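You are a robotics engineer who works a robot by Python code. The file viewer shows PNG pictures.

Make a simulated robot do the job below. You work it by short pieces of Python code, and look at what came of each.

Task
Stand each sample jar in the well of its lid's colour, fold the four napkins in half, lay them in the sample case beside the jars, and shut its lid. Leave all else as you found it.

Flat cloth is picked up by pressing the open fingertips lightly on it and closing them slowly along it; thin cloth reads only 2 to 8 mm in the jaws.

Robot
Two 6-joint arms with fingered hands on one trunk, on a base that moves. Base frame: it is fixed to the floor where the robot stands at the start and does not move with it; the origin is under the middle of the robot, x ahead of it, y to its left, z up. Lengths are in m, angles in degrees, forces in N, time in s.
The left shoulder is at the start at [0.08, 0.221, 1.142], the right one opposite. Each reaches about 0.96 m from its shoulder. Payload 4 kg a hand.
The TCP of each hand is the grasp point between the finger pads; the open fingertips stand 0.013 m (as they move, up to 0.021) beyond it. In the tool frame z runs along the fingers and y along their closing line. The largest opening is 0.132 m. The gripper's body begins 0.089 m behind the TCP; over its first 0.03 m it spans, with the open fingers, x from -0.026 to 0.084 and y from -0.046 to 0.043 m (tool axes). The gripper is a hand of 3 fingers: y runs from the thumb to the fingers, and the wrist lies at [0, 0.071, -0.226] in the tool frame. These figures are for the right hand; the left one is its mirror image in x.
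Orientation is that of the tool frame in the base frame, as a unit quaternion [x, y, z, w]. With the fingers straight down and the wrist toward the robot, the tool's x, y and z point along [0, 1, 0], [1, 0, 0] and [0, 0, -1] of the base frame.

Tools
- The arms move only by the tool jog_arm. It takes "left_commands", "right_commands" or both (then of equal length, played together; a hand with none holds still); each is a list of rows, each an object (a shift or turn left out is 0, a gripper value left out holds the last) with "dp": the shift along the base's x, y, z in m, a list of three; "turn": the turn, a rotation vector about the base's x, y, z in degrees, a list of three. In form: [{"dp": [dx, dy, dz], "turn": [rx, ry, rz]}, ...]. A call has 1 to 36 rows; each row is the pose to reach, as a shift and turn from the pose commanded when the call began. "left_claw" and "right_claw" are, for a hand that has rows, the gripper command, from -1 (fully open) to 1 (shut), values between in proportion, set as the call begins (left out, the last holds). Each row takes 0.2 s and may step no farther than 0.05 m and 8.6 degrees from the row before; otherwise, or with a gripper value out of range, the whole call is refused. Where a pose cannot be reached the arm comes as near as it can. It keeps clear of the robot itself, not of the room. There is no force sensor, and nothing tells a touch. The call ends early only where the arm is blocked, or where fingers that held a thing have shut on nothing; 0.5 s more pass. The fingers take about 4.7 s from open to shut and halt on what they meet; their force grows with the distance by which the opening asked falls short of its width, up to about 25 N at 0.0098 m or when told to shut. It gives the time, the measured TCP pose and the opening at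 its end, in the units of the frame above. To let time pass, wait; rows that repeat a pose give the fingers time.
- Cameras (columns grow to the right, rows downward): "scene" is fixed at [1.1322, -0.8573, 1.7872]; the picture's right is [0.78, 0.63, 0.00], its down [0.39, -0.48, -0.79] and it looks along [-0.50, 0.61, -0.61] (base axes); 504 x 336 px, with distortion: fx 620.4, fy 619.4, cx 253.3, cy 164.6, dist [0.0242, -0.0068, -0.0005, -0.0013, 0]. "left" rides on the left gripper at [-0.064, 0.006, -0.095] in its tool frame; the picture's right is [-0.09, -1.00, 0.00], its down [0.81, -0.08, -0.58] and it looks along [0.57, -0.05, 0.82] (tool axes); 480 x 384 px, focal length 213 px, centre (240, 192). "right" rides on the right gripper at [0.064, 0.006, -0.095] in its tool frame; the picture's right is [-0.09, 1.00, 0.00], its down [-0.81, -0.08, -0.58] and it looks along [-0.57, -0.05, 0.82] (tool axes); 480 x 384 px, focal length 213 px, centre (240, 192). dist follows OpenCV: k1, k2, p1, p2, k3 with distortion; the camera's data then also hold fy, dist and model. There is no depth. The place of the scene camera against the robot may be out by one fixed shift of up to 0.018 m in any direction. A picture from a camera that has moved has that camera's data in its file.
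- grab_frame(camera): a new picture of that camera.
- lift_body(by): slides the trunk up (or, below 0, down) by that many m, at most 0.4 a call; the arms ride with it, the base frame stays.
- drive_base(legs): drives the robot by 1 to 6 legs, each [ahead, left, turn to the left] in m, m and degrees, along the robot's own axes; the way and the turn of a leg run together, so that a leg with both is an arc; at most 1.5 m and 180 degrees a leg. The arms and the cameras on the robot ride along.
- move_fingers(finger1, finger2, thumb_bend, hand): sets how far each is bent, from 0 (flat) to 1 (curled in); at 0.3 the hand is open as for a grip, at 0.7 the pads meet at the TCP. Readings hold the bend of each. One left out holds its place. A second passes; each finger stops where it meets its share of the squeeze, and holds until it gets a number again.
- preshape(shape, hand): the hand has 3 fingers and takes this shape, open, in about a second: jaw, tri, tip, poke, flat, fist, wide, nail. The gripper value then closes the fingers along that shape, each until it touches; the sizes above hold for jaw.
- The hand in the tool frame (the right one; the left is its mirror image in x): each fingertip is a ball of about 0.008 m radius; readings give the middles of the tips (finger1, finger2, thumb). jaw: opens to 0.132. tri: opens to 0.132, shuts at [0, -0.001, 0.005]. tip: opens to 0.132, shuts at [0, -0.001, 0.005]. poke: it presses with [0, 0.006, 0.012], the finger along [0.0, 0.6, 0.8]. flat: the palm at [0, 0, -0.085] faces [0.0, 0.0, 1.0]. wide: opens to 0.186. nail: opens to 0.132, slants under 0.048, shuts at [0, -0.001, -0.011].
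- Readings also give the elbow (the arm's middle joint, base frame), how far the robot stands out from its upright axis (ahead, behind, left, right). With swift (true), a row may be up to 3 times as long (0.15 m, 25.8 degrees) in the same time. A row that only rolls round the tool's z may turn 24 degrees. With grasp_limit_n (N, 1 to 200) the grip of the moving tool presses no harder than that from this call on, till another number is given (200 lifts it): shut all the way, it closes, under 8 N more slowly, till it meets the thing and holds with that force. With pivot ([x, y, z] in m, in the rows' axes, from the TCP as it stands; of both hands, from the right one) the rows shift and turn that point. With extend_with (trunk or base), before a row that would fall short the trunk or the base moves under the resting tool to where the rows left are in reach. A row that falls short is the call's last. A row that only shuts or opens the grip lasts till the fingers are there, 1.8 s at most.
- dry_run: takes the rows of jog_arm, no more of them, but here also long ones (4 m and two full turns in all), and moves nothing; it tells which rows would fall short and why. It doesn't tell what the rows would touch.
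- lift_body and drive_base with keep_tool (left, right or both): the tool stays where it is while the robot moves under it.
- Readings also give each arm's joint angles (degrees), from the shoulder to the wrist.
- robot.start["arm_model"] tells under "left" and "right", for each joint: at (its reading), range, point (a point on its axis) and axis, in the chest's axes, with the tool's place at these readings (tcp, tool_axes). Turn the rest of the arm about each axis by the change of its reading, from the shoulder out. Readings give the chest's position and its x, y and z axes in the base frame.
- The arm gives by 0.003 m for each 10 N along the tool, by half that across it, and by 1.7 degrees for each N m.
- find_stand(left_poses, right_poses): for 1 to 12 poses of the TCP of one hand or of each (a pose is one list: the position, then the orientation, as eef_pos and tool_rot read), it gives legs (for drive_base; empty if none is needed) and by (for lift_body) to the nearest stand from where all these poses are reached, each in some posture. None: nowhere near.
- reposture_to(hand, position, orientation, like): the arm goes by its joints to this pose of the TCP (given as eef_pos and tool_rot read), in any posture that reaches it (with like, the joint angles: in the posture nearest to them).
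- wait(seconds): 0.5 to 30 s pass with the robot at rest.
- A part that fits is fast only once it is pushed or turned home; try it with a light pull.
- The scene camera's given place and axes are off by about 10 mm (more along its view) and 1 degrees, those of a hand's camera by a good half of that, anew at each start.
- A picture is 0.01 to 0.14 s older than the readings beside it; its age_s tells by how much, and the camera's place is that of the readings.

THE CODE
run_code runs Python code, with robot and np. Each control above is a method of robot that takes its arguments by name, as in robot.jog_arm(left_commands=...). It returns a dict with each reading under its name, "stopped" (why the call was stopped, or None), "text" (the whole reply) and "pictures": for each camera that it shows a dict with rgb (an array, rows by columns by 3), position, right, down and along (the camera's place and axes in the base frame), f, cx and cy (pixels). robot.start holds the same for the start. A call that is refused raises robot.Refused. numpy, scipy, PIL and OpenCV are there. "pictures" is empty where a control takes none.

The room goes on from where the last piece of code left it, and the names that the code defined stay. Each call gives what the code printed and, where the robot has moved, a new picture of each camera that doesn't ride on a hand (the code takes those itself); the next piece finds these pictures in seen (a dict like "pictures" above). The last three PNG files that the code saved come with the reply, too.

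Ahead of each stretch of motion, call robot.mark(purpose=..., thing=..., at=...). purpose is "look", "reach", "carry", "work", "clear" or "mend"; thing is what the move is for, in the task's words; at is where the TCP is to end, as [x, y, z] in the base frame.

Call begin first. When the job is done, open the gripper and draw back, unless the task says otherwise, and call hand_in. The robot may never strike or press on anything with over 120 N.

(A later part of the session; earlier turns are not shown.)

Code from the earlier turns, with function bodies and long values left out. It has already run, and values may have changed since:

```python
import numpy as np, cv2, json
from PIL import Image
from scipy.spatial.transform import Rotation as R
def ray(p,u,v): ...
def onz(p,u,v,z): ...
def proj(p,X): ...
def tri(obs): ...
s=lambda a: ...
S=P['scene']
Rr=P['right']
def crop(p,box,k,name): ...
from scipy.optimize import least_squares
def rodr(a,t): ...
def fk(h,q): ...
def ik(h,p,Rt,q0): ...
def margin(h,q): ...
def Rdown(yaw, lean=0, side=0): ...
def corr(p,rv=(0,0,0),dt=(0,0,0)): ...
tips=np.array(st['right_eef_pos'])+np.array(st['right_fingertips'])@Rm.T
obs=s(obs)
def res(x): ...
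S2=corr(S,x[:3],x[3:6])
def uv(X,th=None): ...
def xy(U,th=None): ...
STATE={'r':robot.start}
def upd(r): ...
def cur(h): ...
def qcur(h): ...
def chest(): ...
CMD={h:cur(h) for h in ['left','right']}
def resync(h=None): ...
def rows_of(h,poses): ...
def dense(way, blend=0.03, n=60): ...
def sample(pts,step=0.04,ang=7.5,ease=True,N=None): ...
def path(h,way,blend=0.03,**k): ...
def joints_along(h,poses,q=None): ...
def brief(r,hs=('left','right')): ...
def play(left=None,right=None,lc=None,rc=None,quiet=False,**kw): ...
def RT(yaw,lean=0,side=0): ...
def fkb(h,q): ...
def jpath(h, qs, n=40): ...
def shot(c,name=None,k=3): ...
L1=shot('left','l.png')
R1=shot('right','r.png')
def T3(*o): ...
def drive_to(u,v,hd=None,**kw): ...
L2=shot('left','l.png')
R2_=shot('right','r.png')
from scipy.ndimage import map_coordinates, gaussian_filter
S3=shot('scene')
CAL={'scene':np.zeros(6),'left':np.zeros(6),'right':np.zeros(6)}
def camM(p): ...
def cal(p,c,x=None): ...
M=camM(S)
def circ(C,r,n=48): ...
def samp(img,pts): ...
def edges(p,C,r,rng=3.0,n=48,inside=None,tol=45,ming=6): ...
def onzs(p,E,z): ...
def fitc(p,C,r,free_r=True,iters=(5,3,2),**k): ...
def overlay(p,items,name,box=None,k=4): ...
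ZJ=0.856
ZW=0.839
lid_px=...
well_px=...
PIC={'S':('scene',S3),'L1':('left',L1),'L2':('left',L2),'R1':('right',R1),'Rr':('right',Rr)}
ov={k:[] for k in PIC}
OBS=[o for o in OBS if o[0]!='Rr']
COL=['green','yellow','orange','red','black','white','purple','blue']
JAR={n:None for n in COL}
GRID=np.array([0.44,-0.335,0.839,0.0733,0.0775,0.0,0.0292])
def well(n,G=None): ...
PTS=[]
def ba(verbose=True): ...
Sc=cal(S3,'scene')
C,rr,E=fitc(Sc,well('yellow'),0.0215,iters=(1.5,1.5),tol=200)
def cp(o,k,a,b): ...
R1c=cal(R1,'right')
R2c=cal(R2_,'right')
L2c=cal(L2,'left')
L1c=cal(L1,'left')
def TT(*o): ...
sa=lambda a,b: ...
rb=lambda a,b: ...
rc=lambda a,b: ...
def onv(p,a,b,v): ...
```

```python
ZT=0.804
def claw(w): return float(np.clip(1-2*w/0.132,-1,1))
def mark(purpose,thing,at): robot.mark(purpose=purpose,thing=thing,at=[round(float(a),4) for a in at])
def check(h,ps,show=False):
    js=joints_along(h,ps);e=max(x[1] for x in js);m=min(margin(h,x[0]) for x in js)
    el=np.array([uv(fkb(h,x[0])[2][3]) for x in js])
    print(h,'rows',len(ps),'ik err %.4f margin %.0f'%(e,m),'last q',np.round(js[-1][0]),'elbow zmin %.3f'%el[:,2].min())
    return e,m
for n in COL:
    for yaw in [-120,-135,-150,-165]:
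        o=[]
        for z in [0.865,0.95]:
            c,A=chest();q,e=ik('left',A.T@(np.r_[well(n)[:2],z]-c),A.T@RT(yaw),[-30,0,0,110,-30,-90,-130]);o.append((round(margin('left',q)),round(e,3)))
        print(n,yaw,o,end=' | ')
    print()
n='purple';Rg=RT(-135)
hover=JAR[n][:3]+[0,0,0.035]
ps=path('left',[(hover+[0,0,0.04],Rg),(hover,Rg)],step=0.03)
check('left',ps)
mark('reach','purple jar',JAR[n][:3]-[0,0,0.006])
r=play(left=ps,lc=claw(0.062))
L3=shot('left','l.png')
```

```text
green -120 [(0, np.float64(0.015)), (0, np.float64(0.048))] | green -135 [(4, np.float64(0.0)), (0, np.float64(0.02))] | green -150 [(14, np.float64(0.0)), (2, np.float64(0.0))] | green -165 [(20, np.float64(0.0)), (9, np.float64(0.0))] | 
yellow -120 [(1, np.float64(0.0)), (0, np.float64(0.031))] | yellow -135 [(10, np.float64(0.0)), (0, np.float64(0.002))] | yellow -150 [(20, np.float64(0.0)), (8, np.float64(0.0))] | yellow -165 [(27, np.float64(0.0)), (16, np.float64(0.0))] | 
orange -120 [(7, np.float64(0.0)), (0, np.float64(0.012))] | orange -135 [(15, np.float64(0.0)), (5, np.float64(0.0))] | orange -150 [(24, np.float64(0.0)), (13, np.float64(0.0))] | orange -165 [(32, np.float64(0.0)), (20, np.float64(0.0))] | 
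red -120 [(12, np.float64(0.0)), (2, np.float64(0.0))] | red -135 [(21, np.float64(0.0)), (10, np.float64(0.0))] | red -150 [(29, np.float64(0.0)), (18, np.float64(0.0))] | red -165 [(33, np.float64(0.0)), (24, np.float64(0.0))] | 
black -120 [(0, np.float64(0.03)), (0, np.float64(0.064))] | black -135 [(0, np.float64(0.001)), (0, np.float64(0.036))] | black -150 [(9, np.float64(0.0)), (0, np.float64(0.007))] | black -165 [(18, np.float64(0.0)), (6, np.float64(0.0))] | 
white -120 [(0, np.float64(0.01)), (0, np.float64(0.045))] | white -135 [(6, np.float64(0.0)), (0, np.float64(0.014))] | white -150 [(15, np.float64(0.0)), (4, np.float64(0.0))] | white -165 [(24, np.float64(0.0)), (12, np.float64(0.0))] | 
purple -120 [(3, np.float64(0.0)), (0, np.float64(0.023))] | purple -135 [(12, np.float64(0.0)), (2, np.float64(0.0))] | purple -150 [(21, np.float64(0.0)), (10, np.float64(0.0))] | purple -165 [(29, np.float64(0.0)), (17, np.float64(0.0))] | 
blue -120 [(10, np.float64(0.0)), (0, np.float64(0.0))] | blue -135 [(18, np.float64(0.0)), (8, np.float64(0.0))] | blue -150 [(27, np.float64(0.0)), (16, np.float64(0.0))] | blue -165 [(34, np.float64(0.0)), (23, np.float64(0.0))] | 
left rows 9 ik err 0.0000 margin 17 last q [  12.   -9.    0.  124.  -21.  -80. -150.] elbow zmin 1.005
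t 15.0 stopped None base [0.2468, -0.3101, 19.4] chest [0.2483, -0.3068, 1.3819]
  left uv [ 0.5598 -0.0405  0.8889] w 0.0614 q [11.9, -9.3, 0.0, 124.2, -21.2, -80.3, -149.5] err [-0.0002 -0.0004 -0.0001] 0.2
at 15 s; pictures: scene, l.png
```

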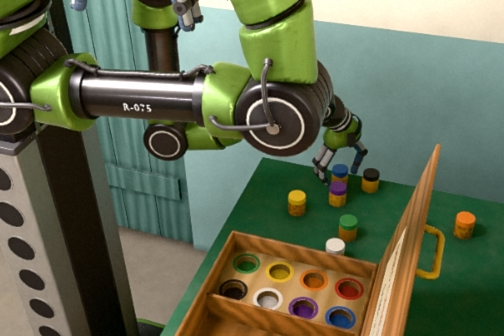

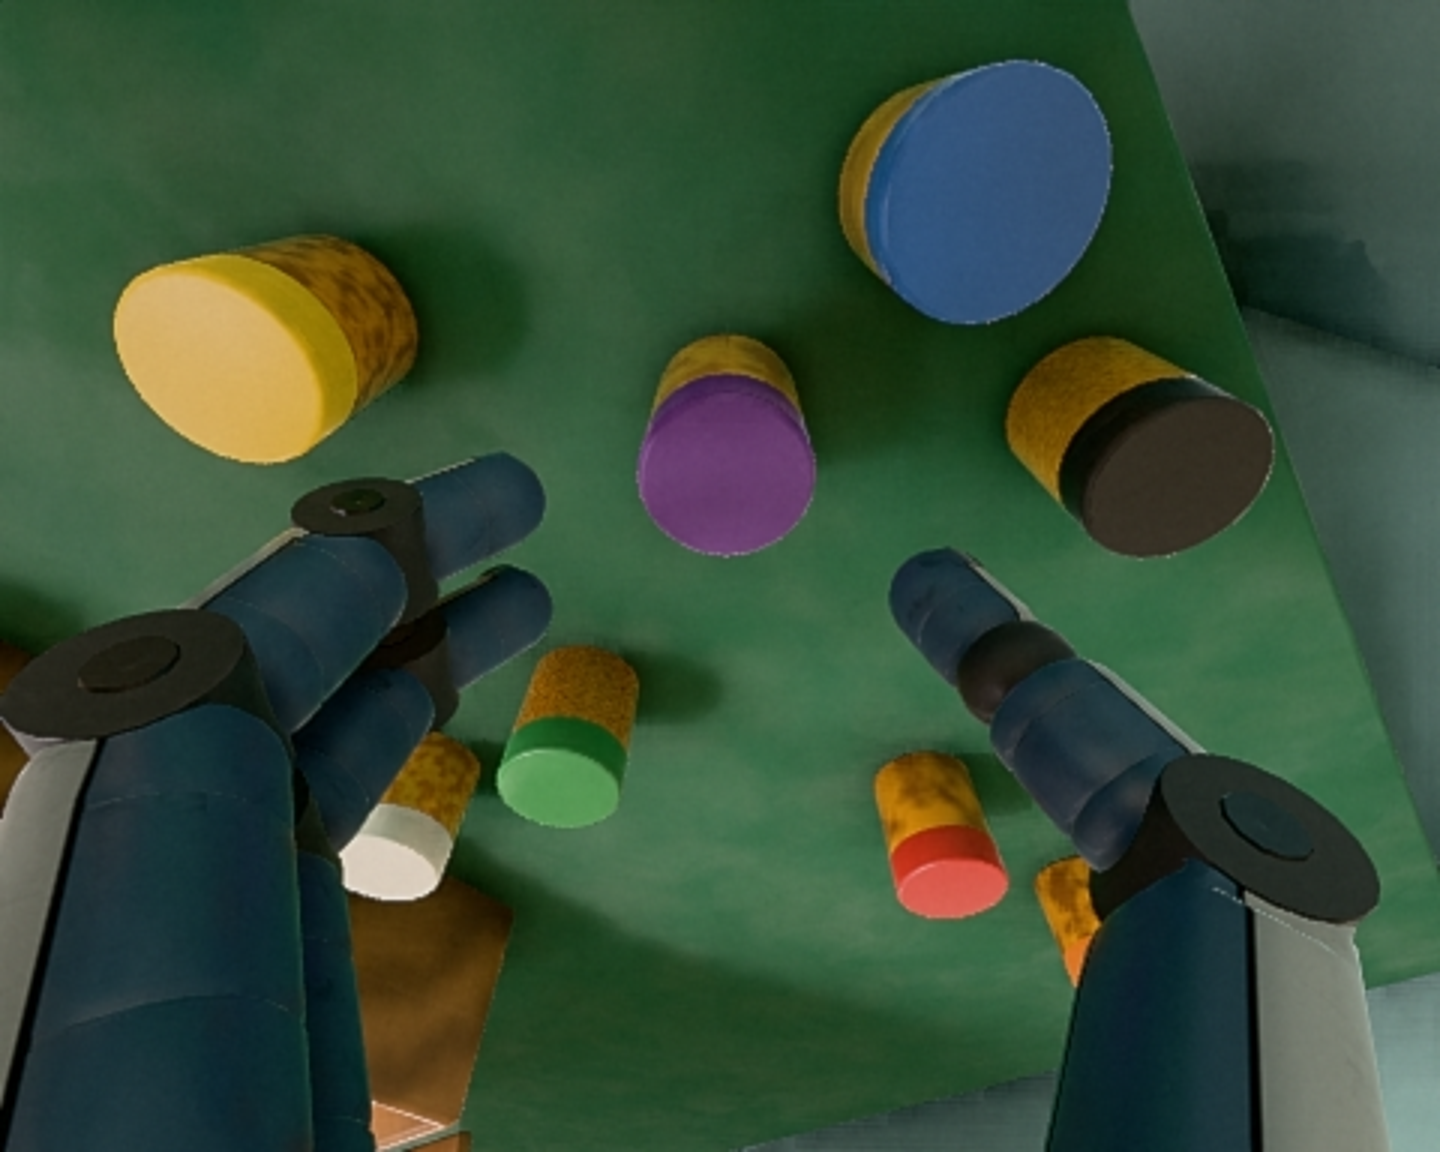

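```python
def addpic(key,c,p,lids=(),rings=(),name=None,**k):
    PIC[key]=(c,p);pc=cal(p,c);ov=[]
    for n in lids:
        C,rr,E=fitc(pc,JAR[n][:3],JAR[n][3],iters=(5,3,2),**k)
        print('lid',n,np.round(1000*(uv(C)-uv(JAR[n][:3])),1),round(rr,4),len(E))
        if len(E)>=12:OBS.append((key,'lid',n,E));ov.append((E,(255,0,255)))
    for n in rings:
        C,rr,E=fitc(pc,well(n),GRID[6],free_r=False,iters=(4,3,2),**k)
        print('ring',n,np.round(1000*(uv(C)-uv(well(n))),1),round(rr,4),len(E))
        if len(E)>=12:OBS.append((key,'ring',n,E));ov.append((E,(0,255,255)))
    if name: overlay(p,ov,name,k=3)
addpic('L3','left',L3,['purple','blue','yellow','black','green','red','white'],name='a.png')
ba()
print(STATE['r']['left_fingertips'],STATE['r']['left_bend'])
def ontoolx(p,h,a,b,x):
    o,d=ray(p,a,b);P0,R0=cur(h);o=R0.T@(o-P0);d=R0.T@d;return o+d*(x-o[0])/d[0]
L3c=cal(L3,'left')
print('f1 distal',ontoolx(L3c,'left',s(357),s(501),-0.022),'f1 mid',ontoolx(L3c,'left',s(128),s(664),-0.024),'f1 tip',ontoolx(L3c,'left',s(497),s(497),-0.012),'f2 tip',ontoolx(L3c,'left',s(512),s(605),0.012))
print('th tip',ontoolx(L3c,'left',s(933),s(592),0),'th distal',ontoolx(L3c,'left',s(1015),s(675),0.0),'th mid',ontoolx(L3c,'left',s(1268),s(826),-0.012))
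crop(seen['scene'],(300,100,390,220),9,'b.png')
```

```text
lid purple [-0.8  0.4  0. ] 0.0198 43
lid blue [-0.9 -0.6  0. ] 0.0202 38
lid yellow [-0.5 -0.2  0. ] 0.0191 45
lid black [-0.8  0.   0. ] 0.0195 47
lid green [-0.4 -0.3  0. ] 0.0197 46
lid red [-0.1  0.   0. ] 0.02 47
lid white [-0.8 -1.   0. ] 0.0204 33
scene [ 0.5308 -0.842   0.8014] [-0.004  -0.0072  0.0055]
left [ 0.7283 -0.5203 -0.5112] [-0.0001  0.0001  0.0007]
right [-0.0343 -0.0367 -0.1116] [ 0.0002 -0.0006  0.001 ]
grid [ 0.4357 -0.3369  0.8431  0.0725  0.0762  0.2101  0.0289]
green [ 0.6089 -0.1506  0.8539] 0.0196
yellow [ 0.4761 -0.1046  0.8541] 0.0193
orange [ 0.8527 -0.0589  0.8534] 0.0201
red [ 0.7394 -0.0812  0.8536] 0.0199
black [0.6233 0.036  0.853 ] 0.0194
white [ 0.5994 -0.2342  0.8539] 0.0201
purple [ 0.5592 -0.0406  0.854 ] 0.0198
blue [0.5478 0.029  0.8529] 0.0201
[('S', 'lid', 'blue', np.float64(1.01)), ('S', 'lid', 'black', np.float64(0.95)), ('S', 'lid', 'purple', np.float64(0.71)), ('S', 'lid', 'yellow', np.float64(0.76)), ('L1', 'lid', 'black', np.float64(0.7)), ('L1', 'lid', 'orange', np.float64(0.85)), ('S', 'ring', 'black', np.float64(0.87)), ('R1', 'ring', 'yellow', np.float64(1.19)), ('L3', 'lid', 'white', np.float64(0.65))]
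[[-0.0121, 0.0389, 0.0055], [0.0116, 0.0388, 0.0049], [0.0005, -0.0407, 0.0042]] [0.51, 0.51, 0.51]
f1 distal [-0.022   0.0478 -0.0245] f1 mid [-0.024   0.0502 -0.0566] f1 tip [-0.012   0.0384 -0.0023] f2 tip [0.012  0.0389 0.0004]
th tip [ 0.     -0.037  -0.0011] th distal [ 0.     -0.0443 -0.0217] th mid [-0.012  -0.0531 -0.0551]
at 15 s; pictures: a.png, b.png
```

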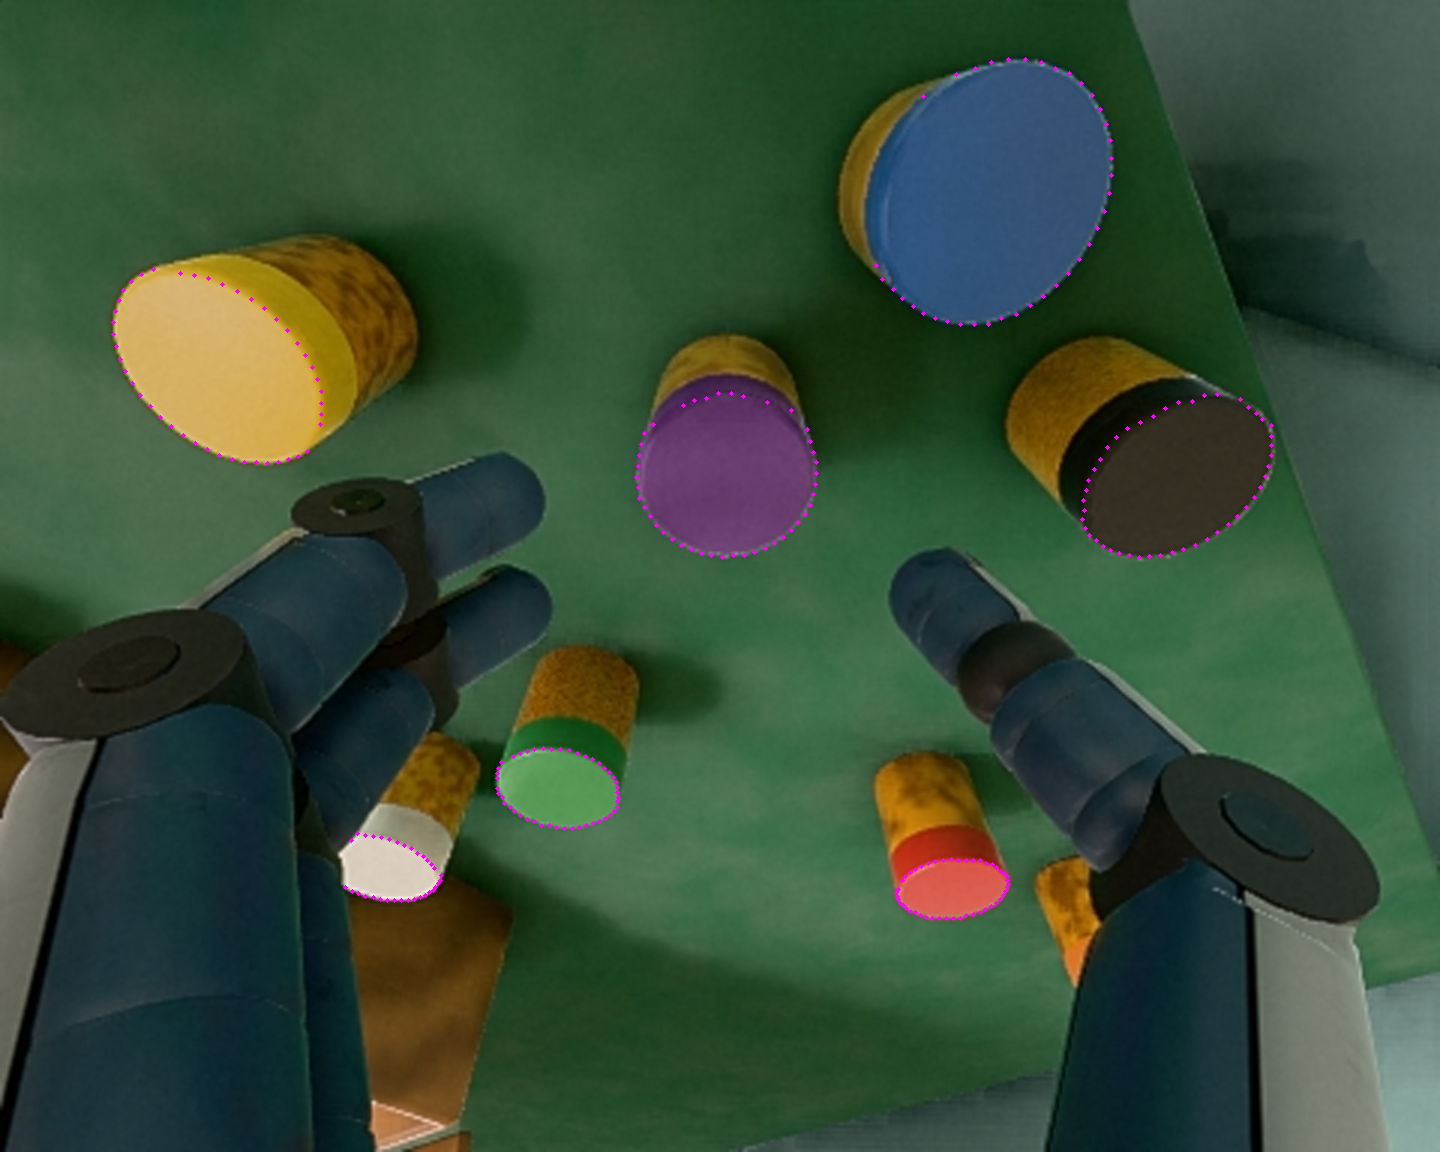

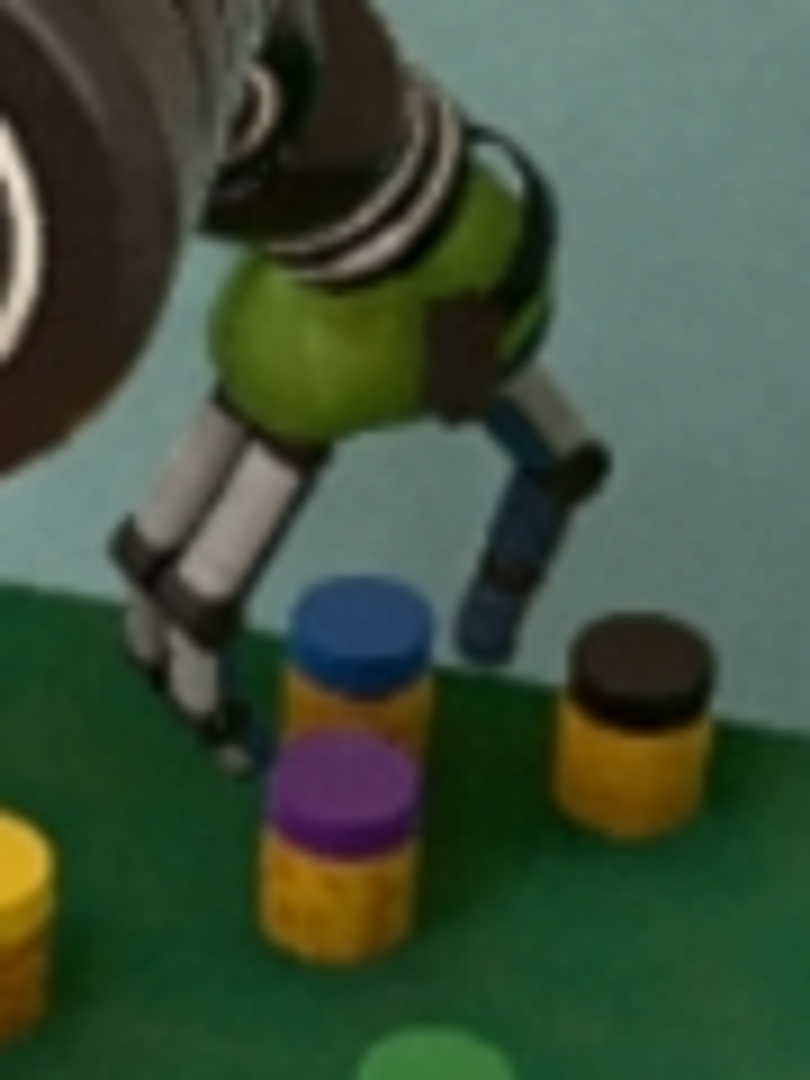

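```python
def ball_edges(p,c0,rad,a0,a1,rng=3.0,n=14):
    img=p['rgb'].astype(float);out=[];ss=np.arange(-rng,rng+.01,0.1)
    for a in np.radians(np.linspace(a0,a1,n)):
        d=np.array([np.cos(a),np.sin(a)]);b=np.array(c0)+rad*d
        g=np.linalg.norm(samp(img,b+(ss[:,None]+0.6)*d)-samp(img,b+(ss[:,None]-0.6)*d),axis=1);k=g.argmax()
        if k in(0,len(ss)-1):continue
        lo,hi=max(0,k-8),min(len(ss),k+9);w=np.clip(g[lo:hi]-0.6*g[k],0,None);out.append(b+d*(w@ss[lo:hi]/w.sum()))
    return np.array(out)
def dirs(p,E):
    q=(E-[p['cx'],p['cy']])/p['f'];d=q[:,:1]*p['right']+q[:,1:]*p['down']+p['along'];return d/np.linalg.norm(d,axis=1)[:,None]
P0,R0=cur('left');ft=np.array(STATE['r']['left_fingertips']);ft[:,0]=[-0.012,0.012,0];ft[:,2]=[0.005,0.005,0.004]
BALL=[];ov=[]
for i,(c0,rad,a0,a1) in enumerate([((497,497),16,-100,60),((512,605),13.5,-100,50),((933,592),14.5,140,290)]):
    E=ball_edges(L3,s(np.array(c0)),rad,a0,a1);BALL.append(('L3',P0+R0@ft[i],E));ov.append((E,(255,0,255)))
    # free fit
    def f(x):
        d=dirs(L3c,E);w=x-L3c['position'];return np.linalg.norm(np.cross(d,w),axis=1)-0.008
    x=least_squares(f,P0+R0@ft[i]).x;print(i,R0.T@(x-P0),ft[i],np.abs(f(x)).max())
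    w=P0+R0@ft[i]-L3c['position'];print('   dist to told centre',np.round(1000*np.linalg.norm(np.cross(dirs(L3c,E),w),axis=1),1))
    ov.append((proj(L3c,P0+R0@ft[i]),(255,255,0)))
overlay(L3,ov,'a.png',(120,130,360,250),6)
S4=seen['scene'];S4c=cal(S4,'scene')
print([(proj(S4c,P0+R0@f_)[0]-[300,100]+.5)*9 for f_ in ft])
overlay(S4,[(proj(S4c,P0+ft@R0.T),(255,0,255))],'b.png',(300,140,380,200),14)
```

```text
0 [-0.0074  0.0411  0.0051] [-0.012   0.0389  0.005 ] 0.00022177303123791306
   dist to told centre [ 4.6  4.3  3.9  3.5  3.7  4.2  4.9  5.9  6.9  7.8  8.7  9.6 10.1 10.8]
1 [0.0145 0.0406 0.0026] [0.012  0.0388 0.005 ] 0.00042684714286080234
   dist to told centre [5.8 4.8 4.1 3.9 4.  4.2 4.8 5.4 6.2 6.9 7.7 8.3 8.7 9.4]
2 [-0.006  -0.0338 -0.0115] [ 0.     -0.0407  0.004 ] 0.00021076902436023386
   dist to told centre [12.2 11.7 11.3 10.8 10.   9.5  8.8  8.2  7.5  6.9  6.3  5.7  5.5  5.7]
[array([201.3938, 703.4649]), array([248.9782, 755.207 ]), array([487.4348, 640.643 ])]
at 15 s; pictures: a.png, b.png
```

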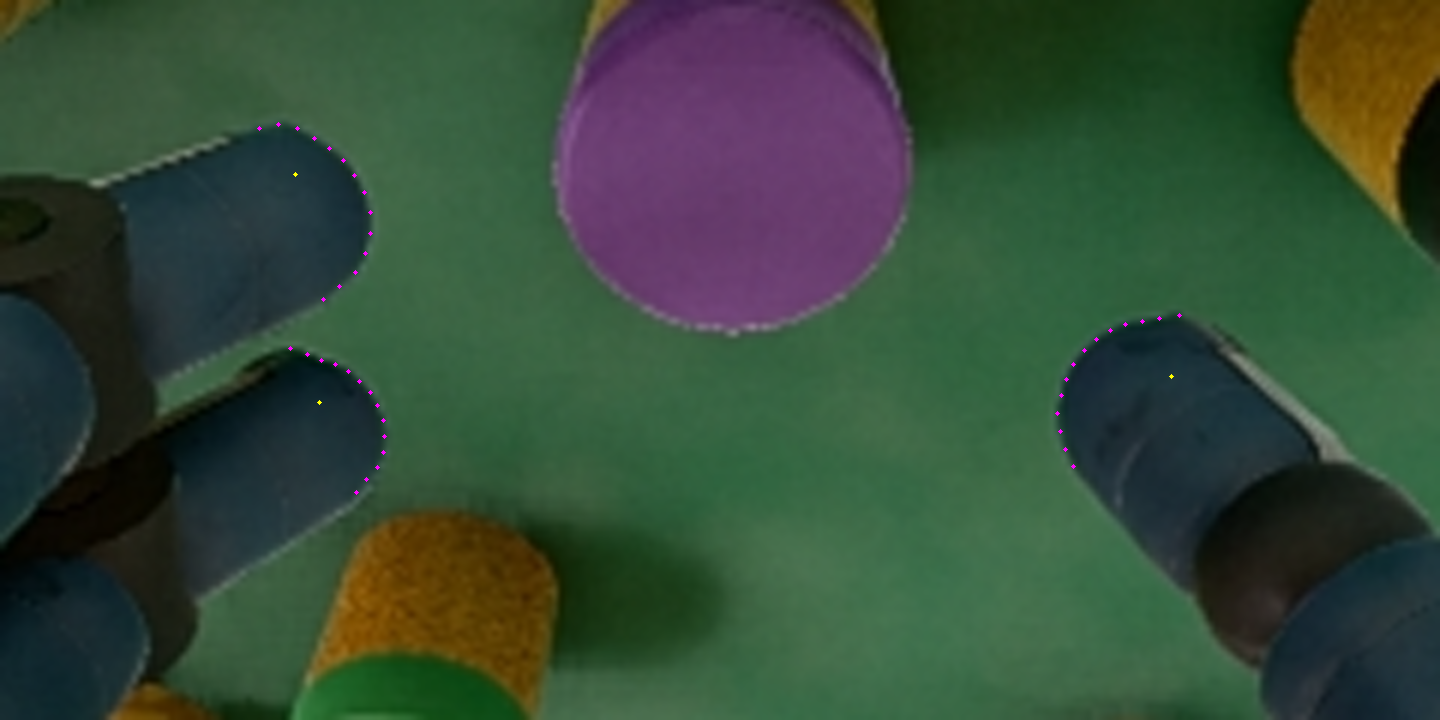

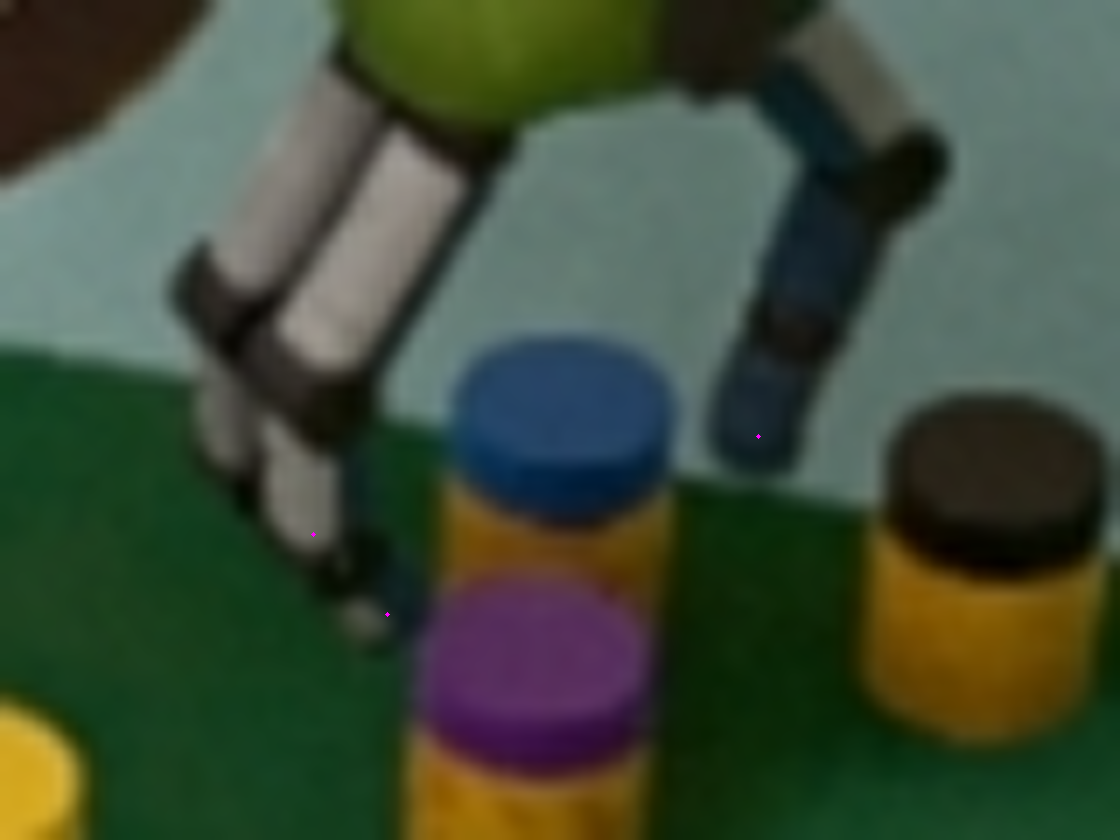

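```python
def grip(h,w,n=1,**kw):
    a={h:[CMD[h]]*n,('lc' if h=='left' else 'rc'):claw(w)}
    return play(**a,**kw)
n='purple'
G=JAR[n][:3]+Rg@np.array([-0.001,-0.001,0])+[0,0,-0.005]
ps=path('left',[(G,Rg)],step=0.02)
r=play(left=ps,quiet=True)
L4=shot('left')
r=grip('left',0.0,grasp_limit_n=10)
print(r['left_fingertips'],r['left_bend'])
L5=shot('left','l.png')
for nm,p in [('before',L4),('after',L5)]:
    C,rr,E=fitc(cal(p,'left'),JAR[n][:3],0.02,iters=(6,4,2));P0,R0=cur('left');print(nm,R0.T@(C-P0),rr,len(E))
```

```text
t 18.2 stopped None base [0.2468, -0.3101, 19.4] chest [0.2483, -0.3067, 1.3819]
  left uv [ 0.5588 -0.0401  0.8493] w 0.0319 q [12.0, -11.1, 0.0, 119.0, -21.7, -73.8, -147.0] err [-0.0001 -0.001   0.0003] 0.2
[[-0.012, 0.0242, 0.0049], [0.0123, 0.023, 0.0052], [0.0, -0.0249, 0.0041]] [0.6, 0.61, 0.6]
before [-0.0002 -0.0004 -0.0047] 0.019596945608291946 42
after [ 0.0002  0.0022 -0.0047] 0.01977706152597203 38
at 18 s; pictures: scene, l.png
```

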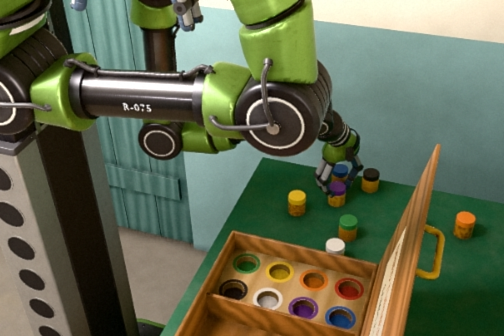

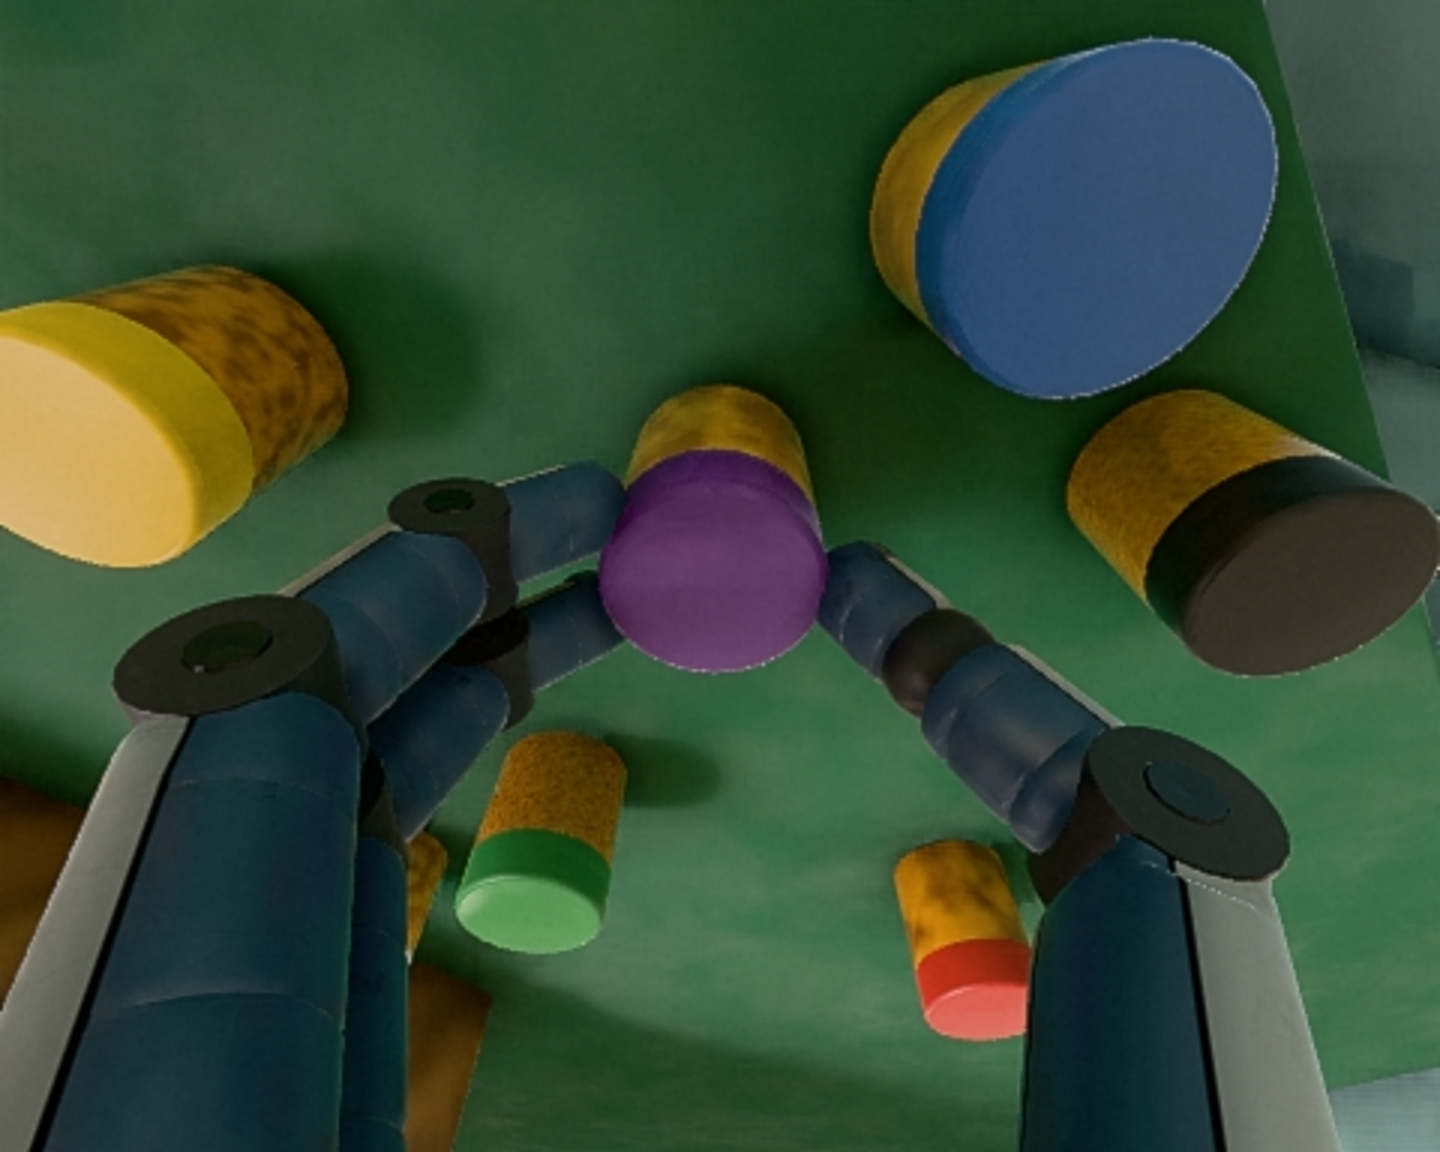

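```python
HOLD=np.array([0.0002,0.0022,0.0]);HJ=0.050
def carry(n,yaw,zh=0.902):
    p0,R0=CMD['left'];Rw=RT(yaw);W=well(n)-Rw@HOLD
    ps=path('left',[(np.r_[p0[:2],0.95],R0),(np.r_[W[:2],0.95],Rw),(np.r_[W[:2],zh],Rw)],blend=0.03,step=0.04)
    e,m=check('left',ps);assert e<0.002
    mark('carry',n+' jar',np.r_[W[:2],0.868])
    return play(left=ps)
r=carry('purple',-150)
L6=shot('left','l.png');S6=shot('scene');crop(S6,(210,210,400,336),7,'b.png')
```

```text
left rows 14 ik err 0.0000 margin 10 last q [ -43.   10.    0.  105.  -38.  -99. -118.] elbow zmin 1.005
t 22.2 stopped None base [0.2468, -0.3101, 19.4] chest [0.249, -0.3076, 1.3819]
  left uv [ 0.5826 -0.4124  0.902 ] w 0.0325 q [-43.4, 9.7, 0.0, 105.3, -38.9, -99.1, -117.8] err [ 0.0001 -0.0011  0.    ] 0.4
at 22 s; pictures: scene, l.png, b.png
```

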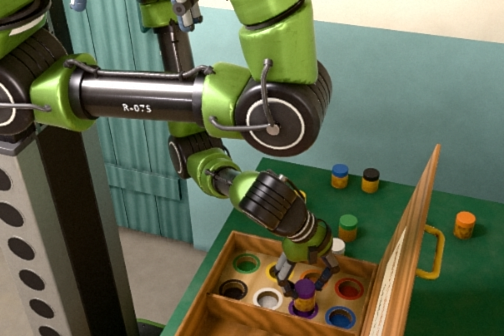

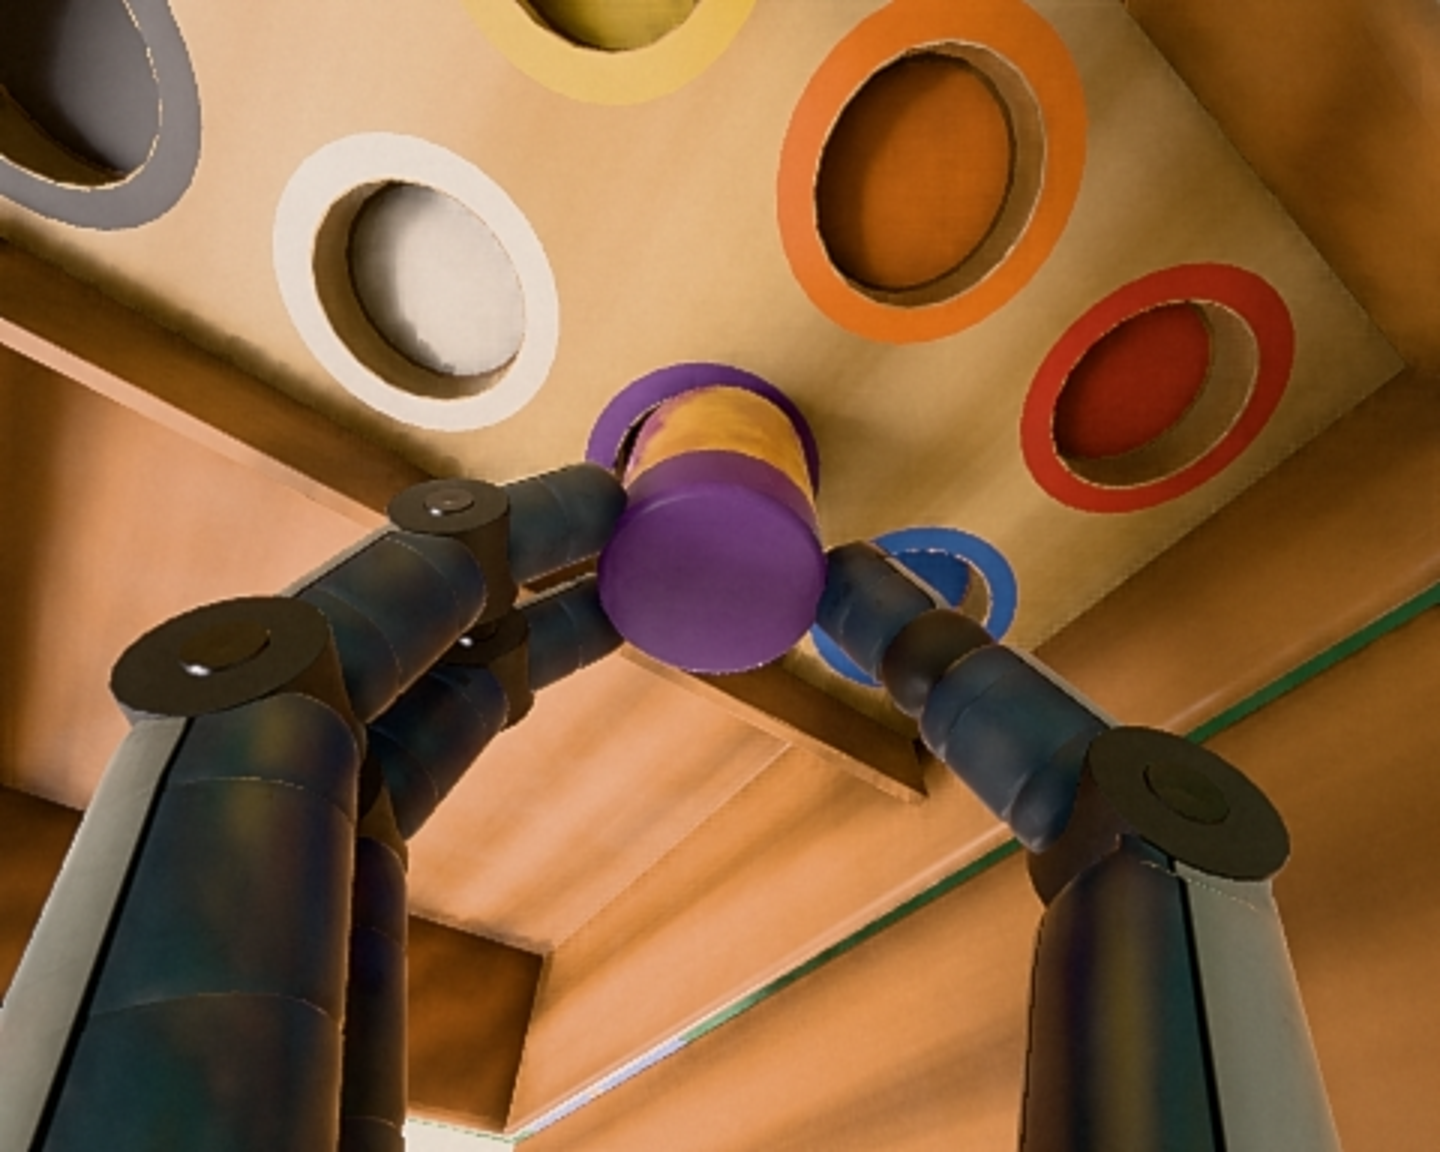

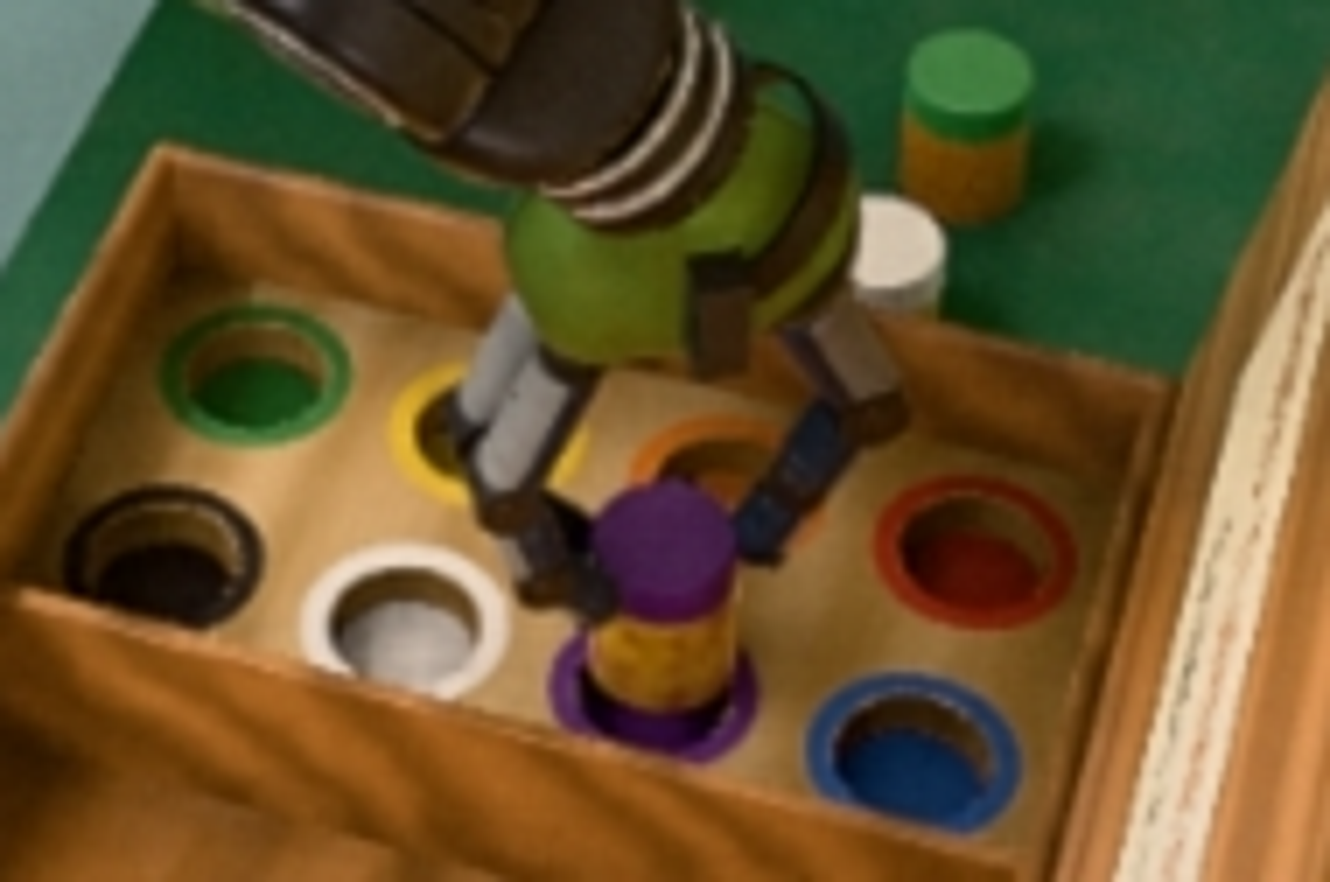

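```python
addpic('L6','left',L6,rings=['white','orange','red','purple','yellow','black','blue'],name='a.png')
addpic('L4','left',L4,lids=['purple','blue','yellow','black','green','red'])
ba()
L6c=cal(L6,'left');P0,R0=cur('left')
for n in ['white','orange','red']:
    C,rr,E=fitc(L6c,well(n),GRID[6],iters=(3,2));C2,r2,E2=fitc(L6c,well(n),0.0215,iters=(2,2),tol=300)
    print(n,1000*(uv(C)-uv(well(n))),rr,1000*(uv(C2)-uv(well(n))),r2)
C,rr,E=fitc(L6c,P0+R0@[0,0.002,-0.005],0.0198,iters=(4,2));print('lid in tool',R0.T@(C-P0),rr)
# foot arc of the held jar
def foot_edges(p):
    return ball_edges(p,(240.5,157),28.5,-150,-30,rng=4,n=25)
E=foot_edges(L6)
for zz in [0.043,0.045,0.047]:
    X=(onzs(L6c,E,P0[2]-zz)-P0)@R0
    x=least_squares(lambda x:np.linalg.norm(X[:,:2]-x[:2],axis=1)-x[2],[0,0,0.019],loss='cauchy',f_scale=0.0004).x;print(zz,x)
for zz in [0.826,0.823,0.82]:
    C,rr,E3=fitc(L6c,np.r_[well('white')[:2],zz],0.021,iters=(3,2),tol=300);print('bottom',zz,1000*(uv(C)-uv(well('white'))),rr)
overlay(L6,[(E,(0,255,255)),(proj(L6c,circ(well('purple'),0.0215)),(255,255,0)),(proj(L6c,circ(well('purple'),GRID[6])),(255,255,0))]+[(proj(L6c,circ(np.r_[well(n)[:2],0.823],0.0215)),(255,0,255)) for n in ['white','red','orange']],'b.png',(80,0,440,240),4)
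```

```text
ring white [0. 0. 0.] 0.0289 4
ring orange [-3.5 -5.2  0. ] 0.0289 10
ring red [ 2.2 -2.8  0. ] 0.0289 16
ring purple [0. 0. 0.] 0.0289 3
ring yellow [0. 0. 0.] 0.0289 1
ring black [0. 0. 0.] 0.0289 4
ring blue [0. 0. 0.] 0.0289 7
lid purple [-0.3  0.9  0. ] 0.0196 42
lid blue [0.  0.3 0. ] 0.0199 40
lid yellow [0.1 0.7 0. ] 0.0188 27
lid black [-0.5  0.4  0. ] 0.0196 40
lid green [-0.8  1.3  0. ] 0.0194 44
lid red [-1.3  0.7  0. ] 0.0199 48
scene [ 0.6614 -0.9342  0.866 ] [-0.0022 -0.0036  0.0037]
left [ 0.9012 -0.566  -0.6392] [-0.0005  0.0005  0.0008]
right [-0.1203 -0.0008 -0.0228] [0.0008 0.     0.0013]
grid [ 0.4361 -0.3395  0.8444  0.0725  0.0762  0.1317  0.0288]
green [ 0.6087 -0.1513  0.8533] 0.0196
yellow [ 0.4757 -0.1054  0.8542] 0.0192
orange [ 0.8526 -0.0591  0.8522] 0.0202
red [ 0.7392 -0.0817  0.8526] 0.0199
black [0.6228 0.0357 0.8526] 0.0194
white [ 0.5993 -0.2351  0.8533] 0.0201
purple [ 0.5589 -0.041   0.8535] 0.0198
blue [0.5474 0.0285 0.8528] 0.02
[('S', 'lid', 'blue', np.float64(0.94)), ('S', 'lid', 'black', np.float64(0.96)), ('S', 'lid', 'purple', np.float64(0.71)), ('S', 'lid', 'yellow', np.float64(0.95)), ('L1', 'lid', 'black', np.float64(0.73)), ('L1', 'lid', 'orange', np.float64(0.82)), ('L2', 'lid', 'purple', np.float64(0.62)), ('S', 'ring', 'black', np.float64(0.84)), ('R1', 'ring', 'yellow', np.float64(1.2)), ('L3', 'lid', 'white', np.float64(0.63)), ('L6', 'ring', 'red', np.float64(0.71))]
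white [-0.2285 -2.1451  0.    ] 0.027488260261767036 [ 0.3436 -1.092   0.    ] 0.021692046815439993
orange [0. 0. 0.] 0.028793122705014357 [ 0.319  -1.1458  0.    ] 0.020904655567548718
red [ 0.1021 -0.4661  0.    ] 0.028422865907380516 [ 1.6081 -0.583   0.    ] 0.02114779158971679
lid in tool [ 0.0006  0.003  -0.005 ] 0.019504509293393847
0.043 [0.0011 0.0027 0.0203]
0.045 [0.0021 0.0027 0.0206]
0.047 [0.003  0.0026 0.0209]
bottom 0.826 [ -0.1366  -0.3061 -18.3943] 0.02010344803905535
bottom 0.823 [ -0.3439  -0.834  -21.3943] 0.020458937785209633
bottom 0.82 [ -0.3703  -1.6051 -24.3943] 0.021050333633092246
at 22 s; pictures: a.png, b.png
```

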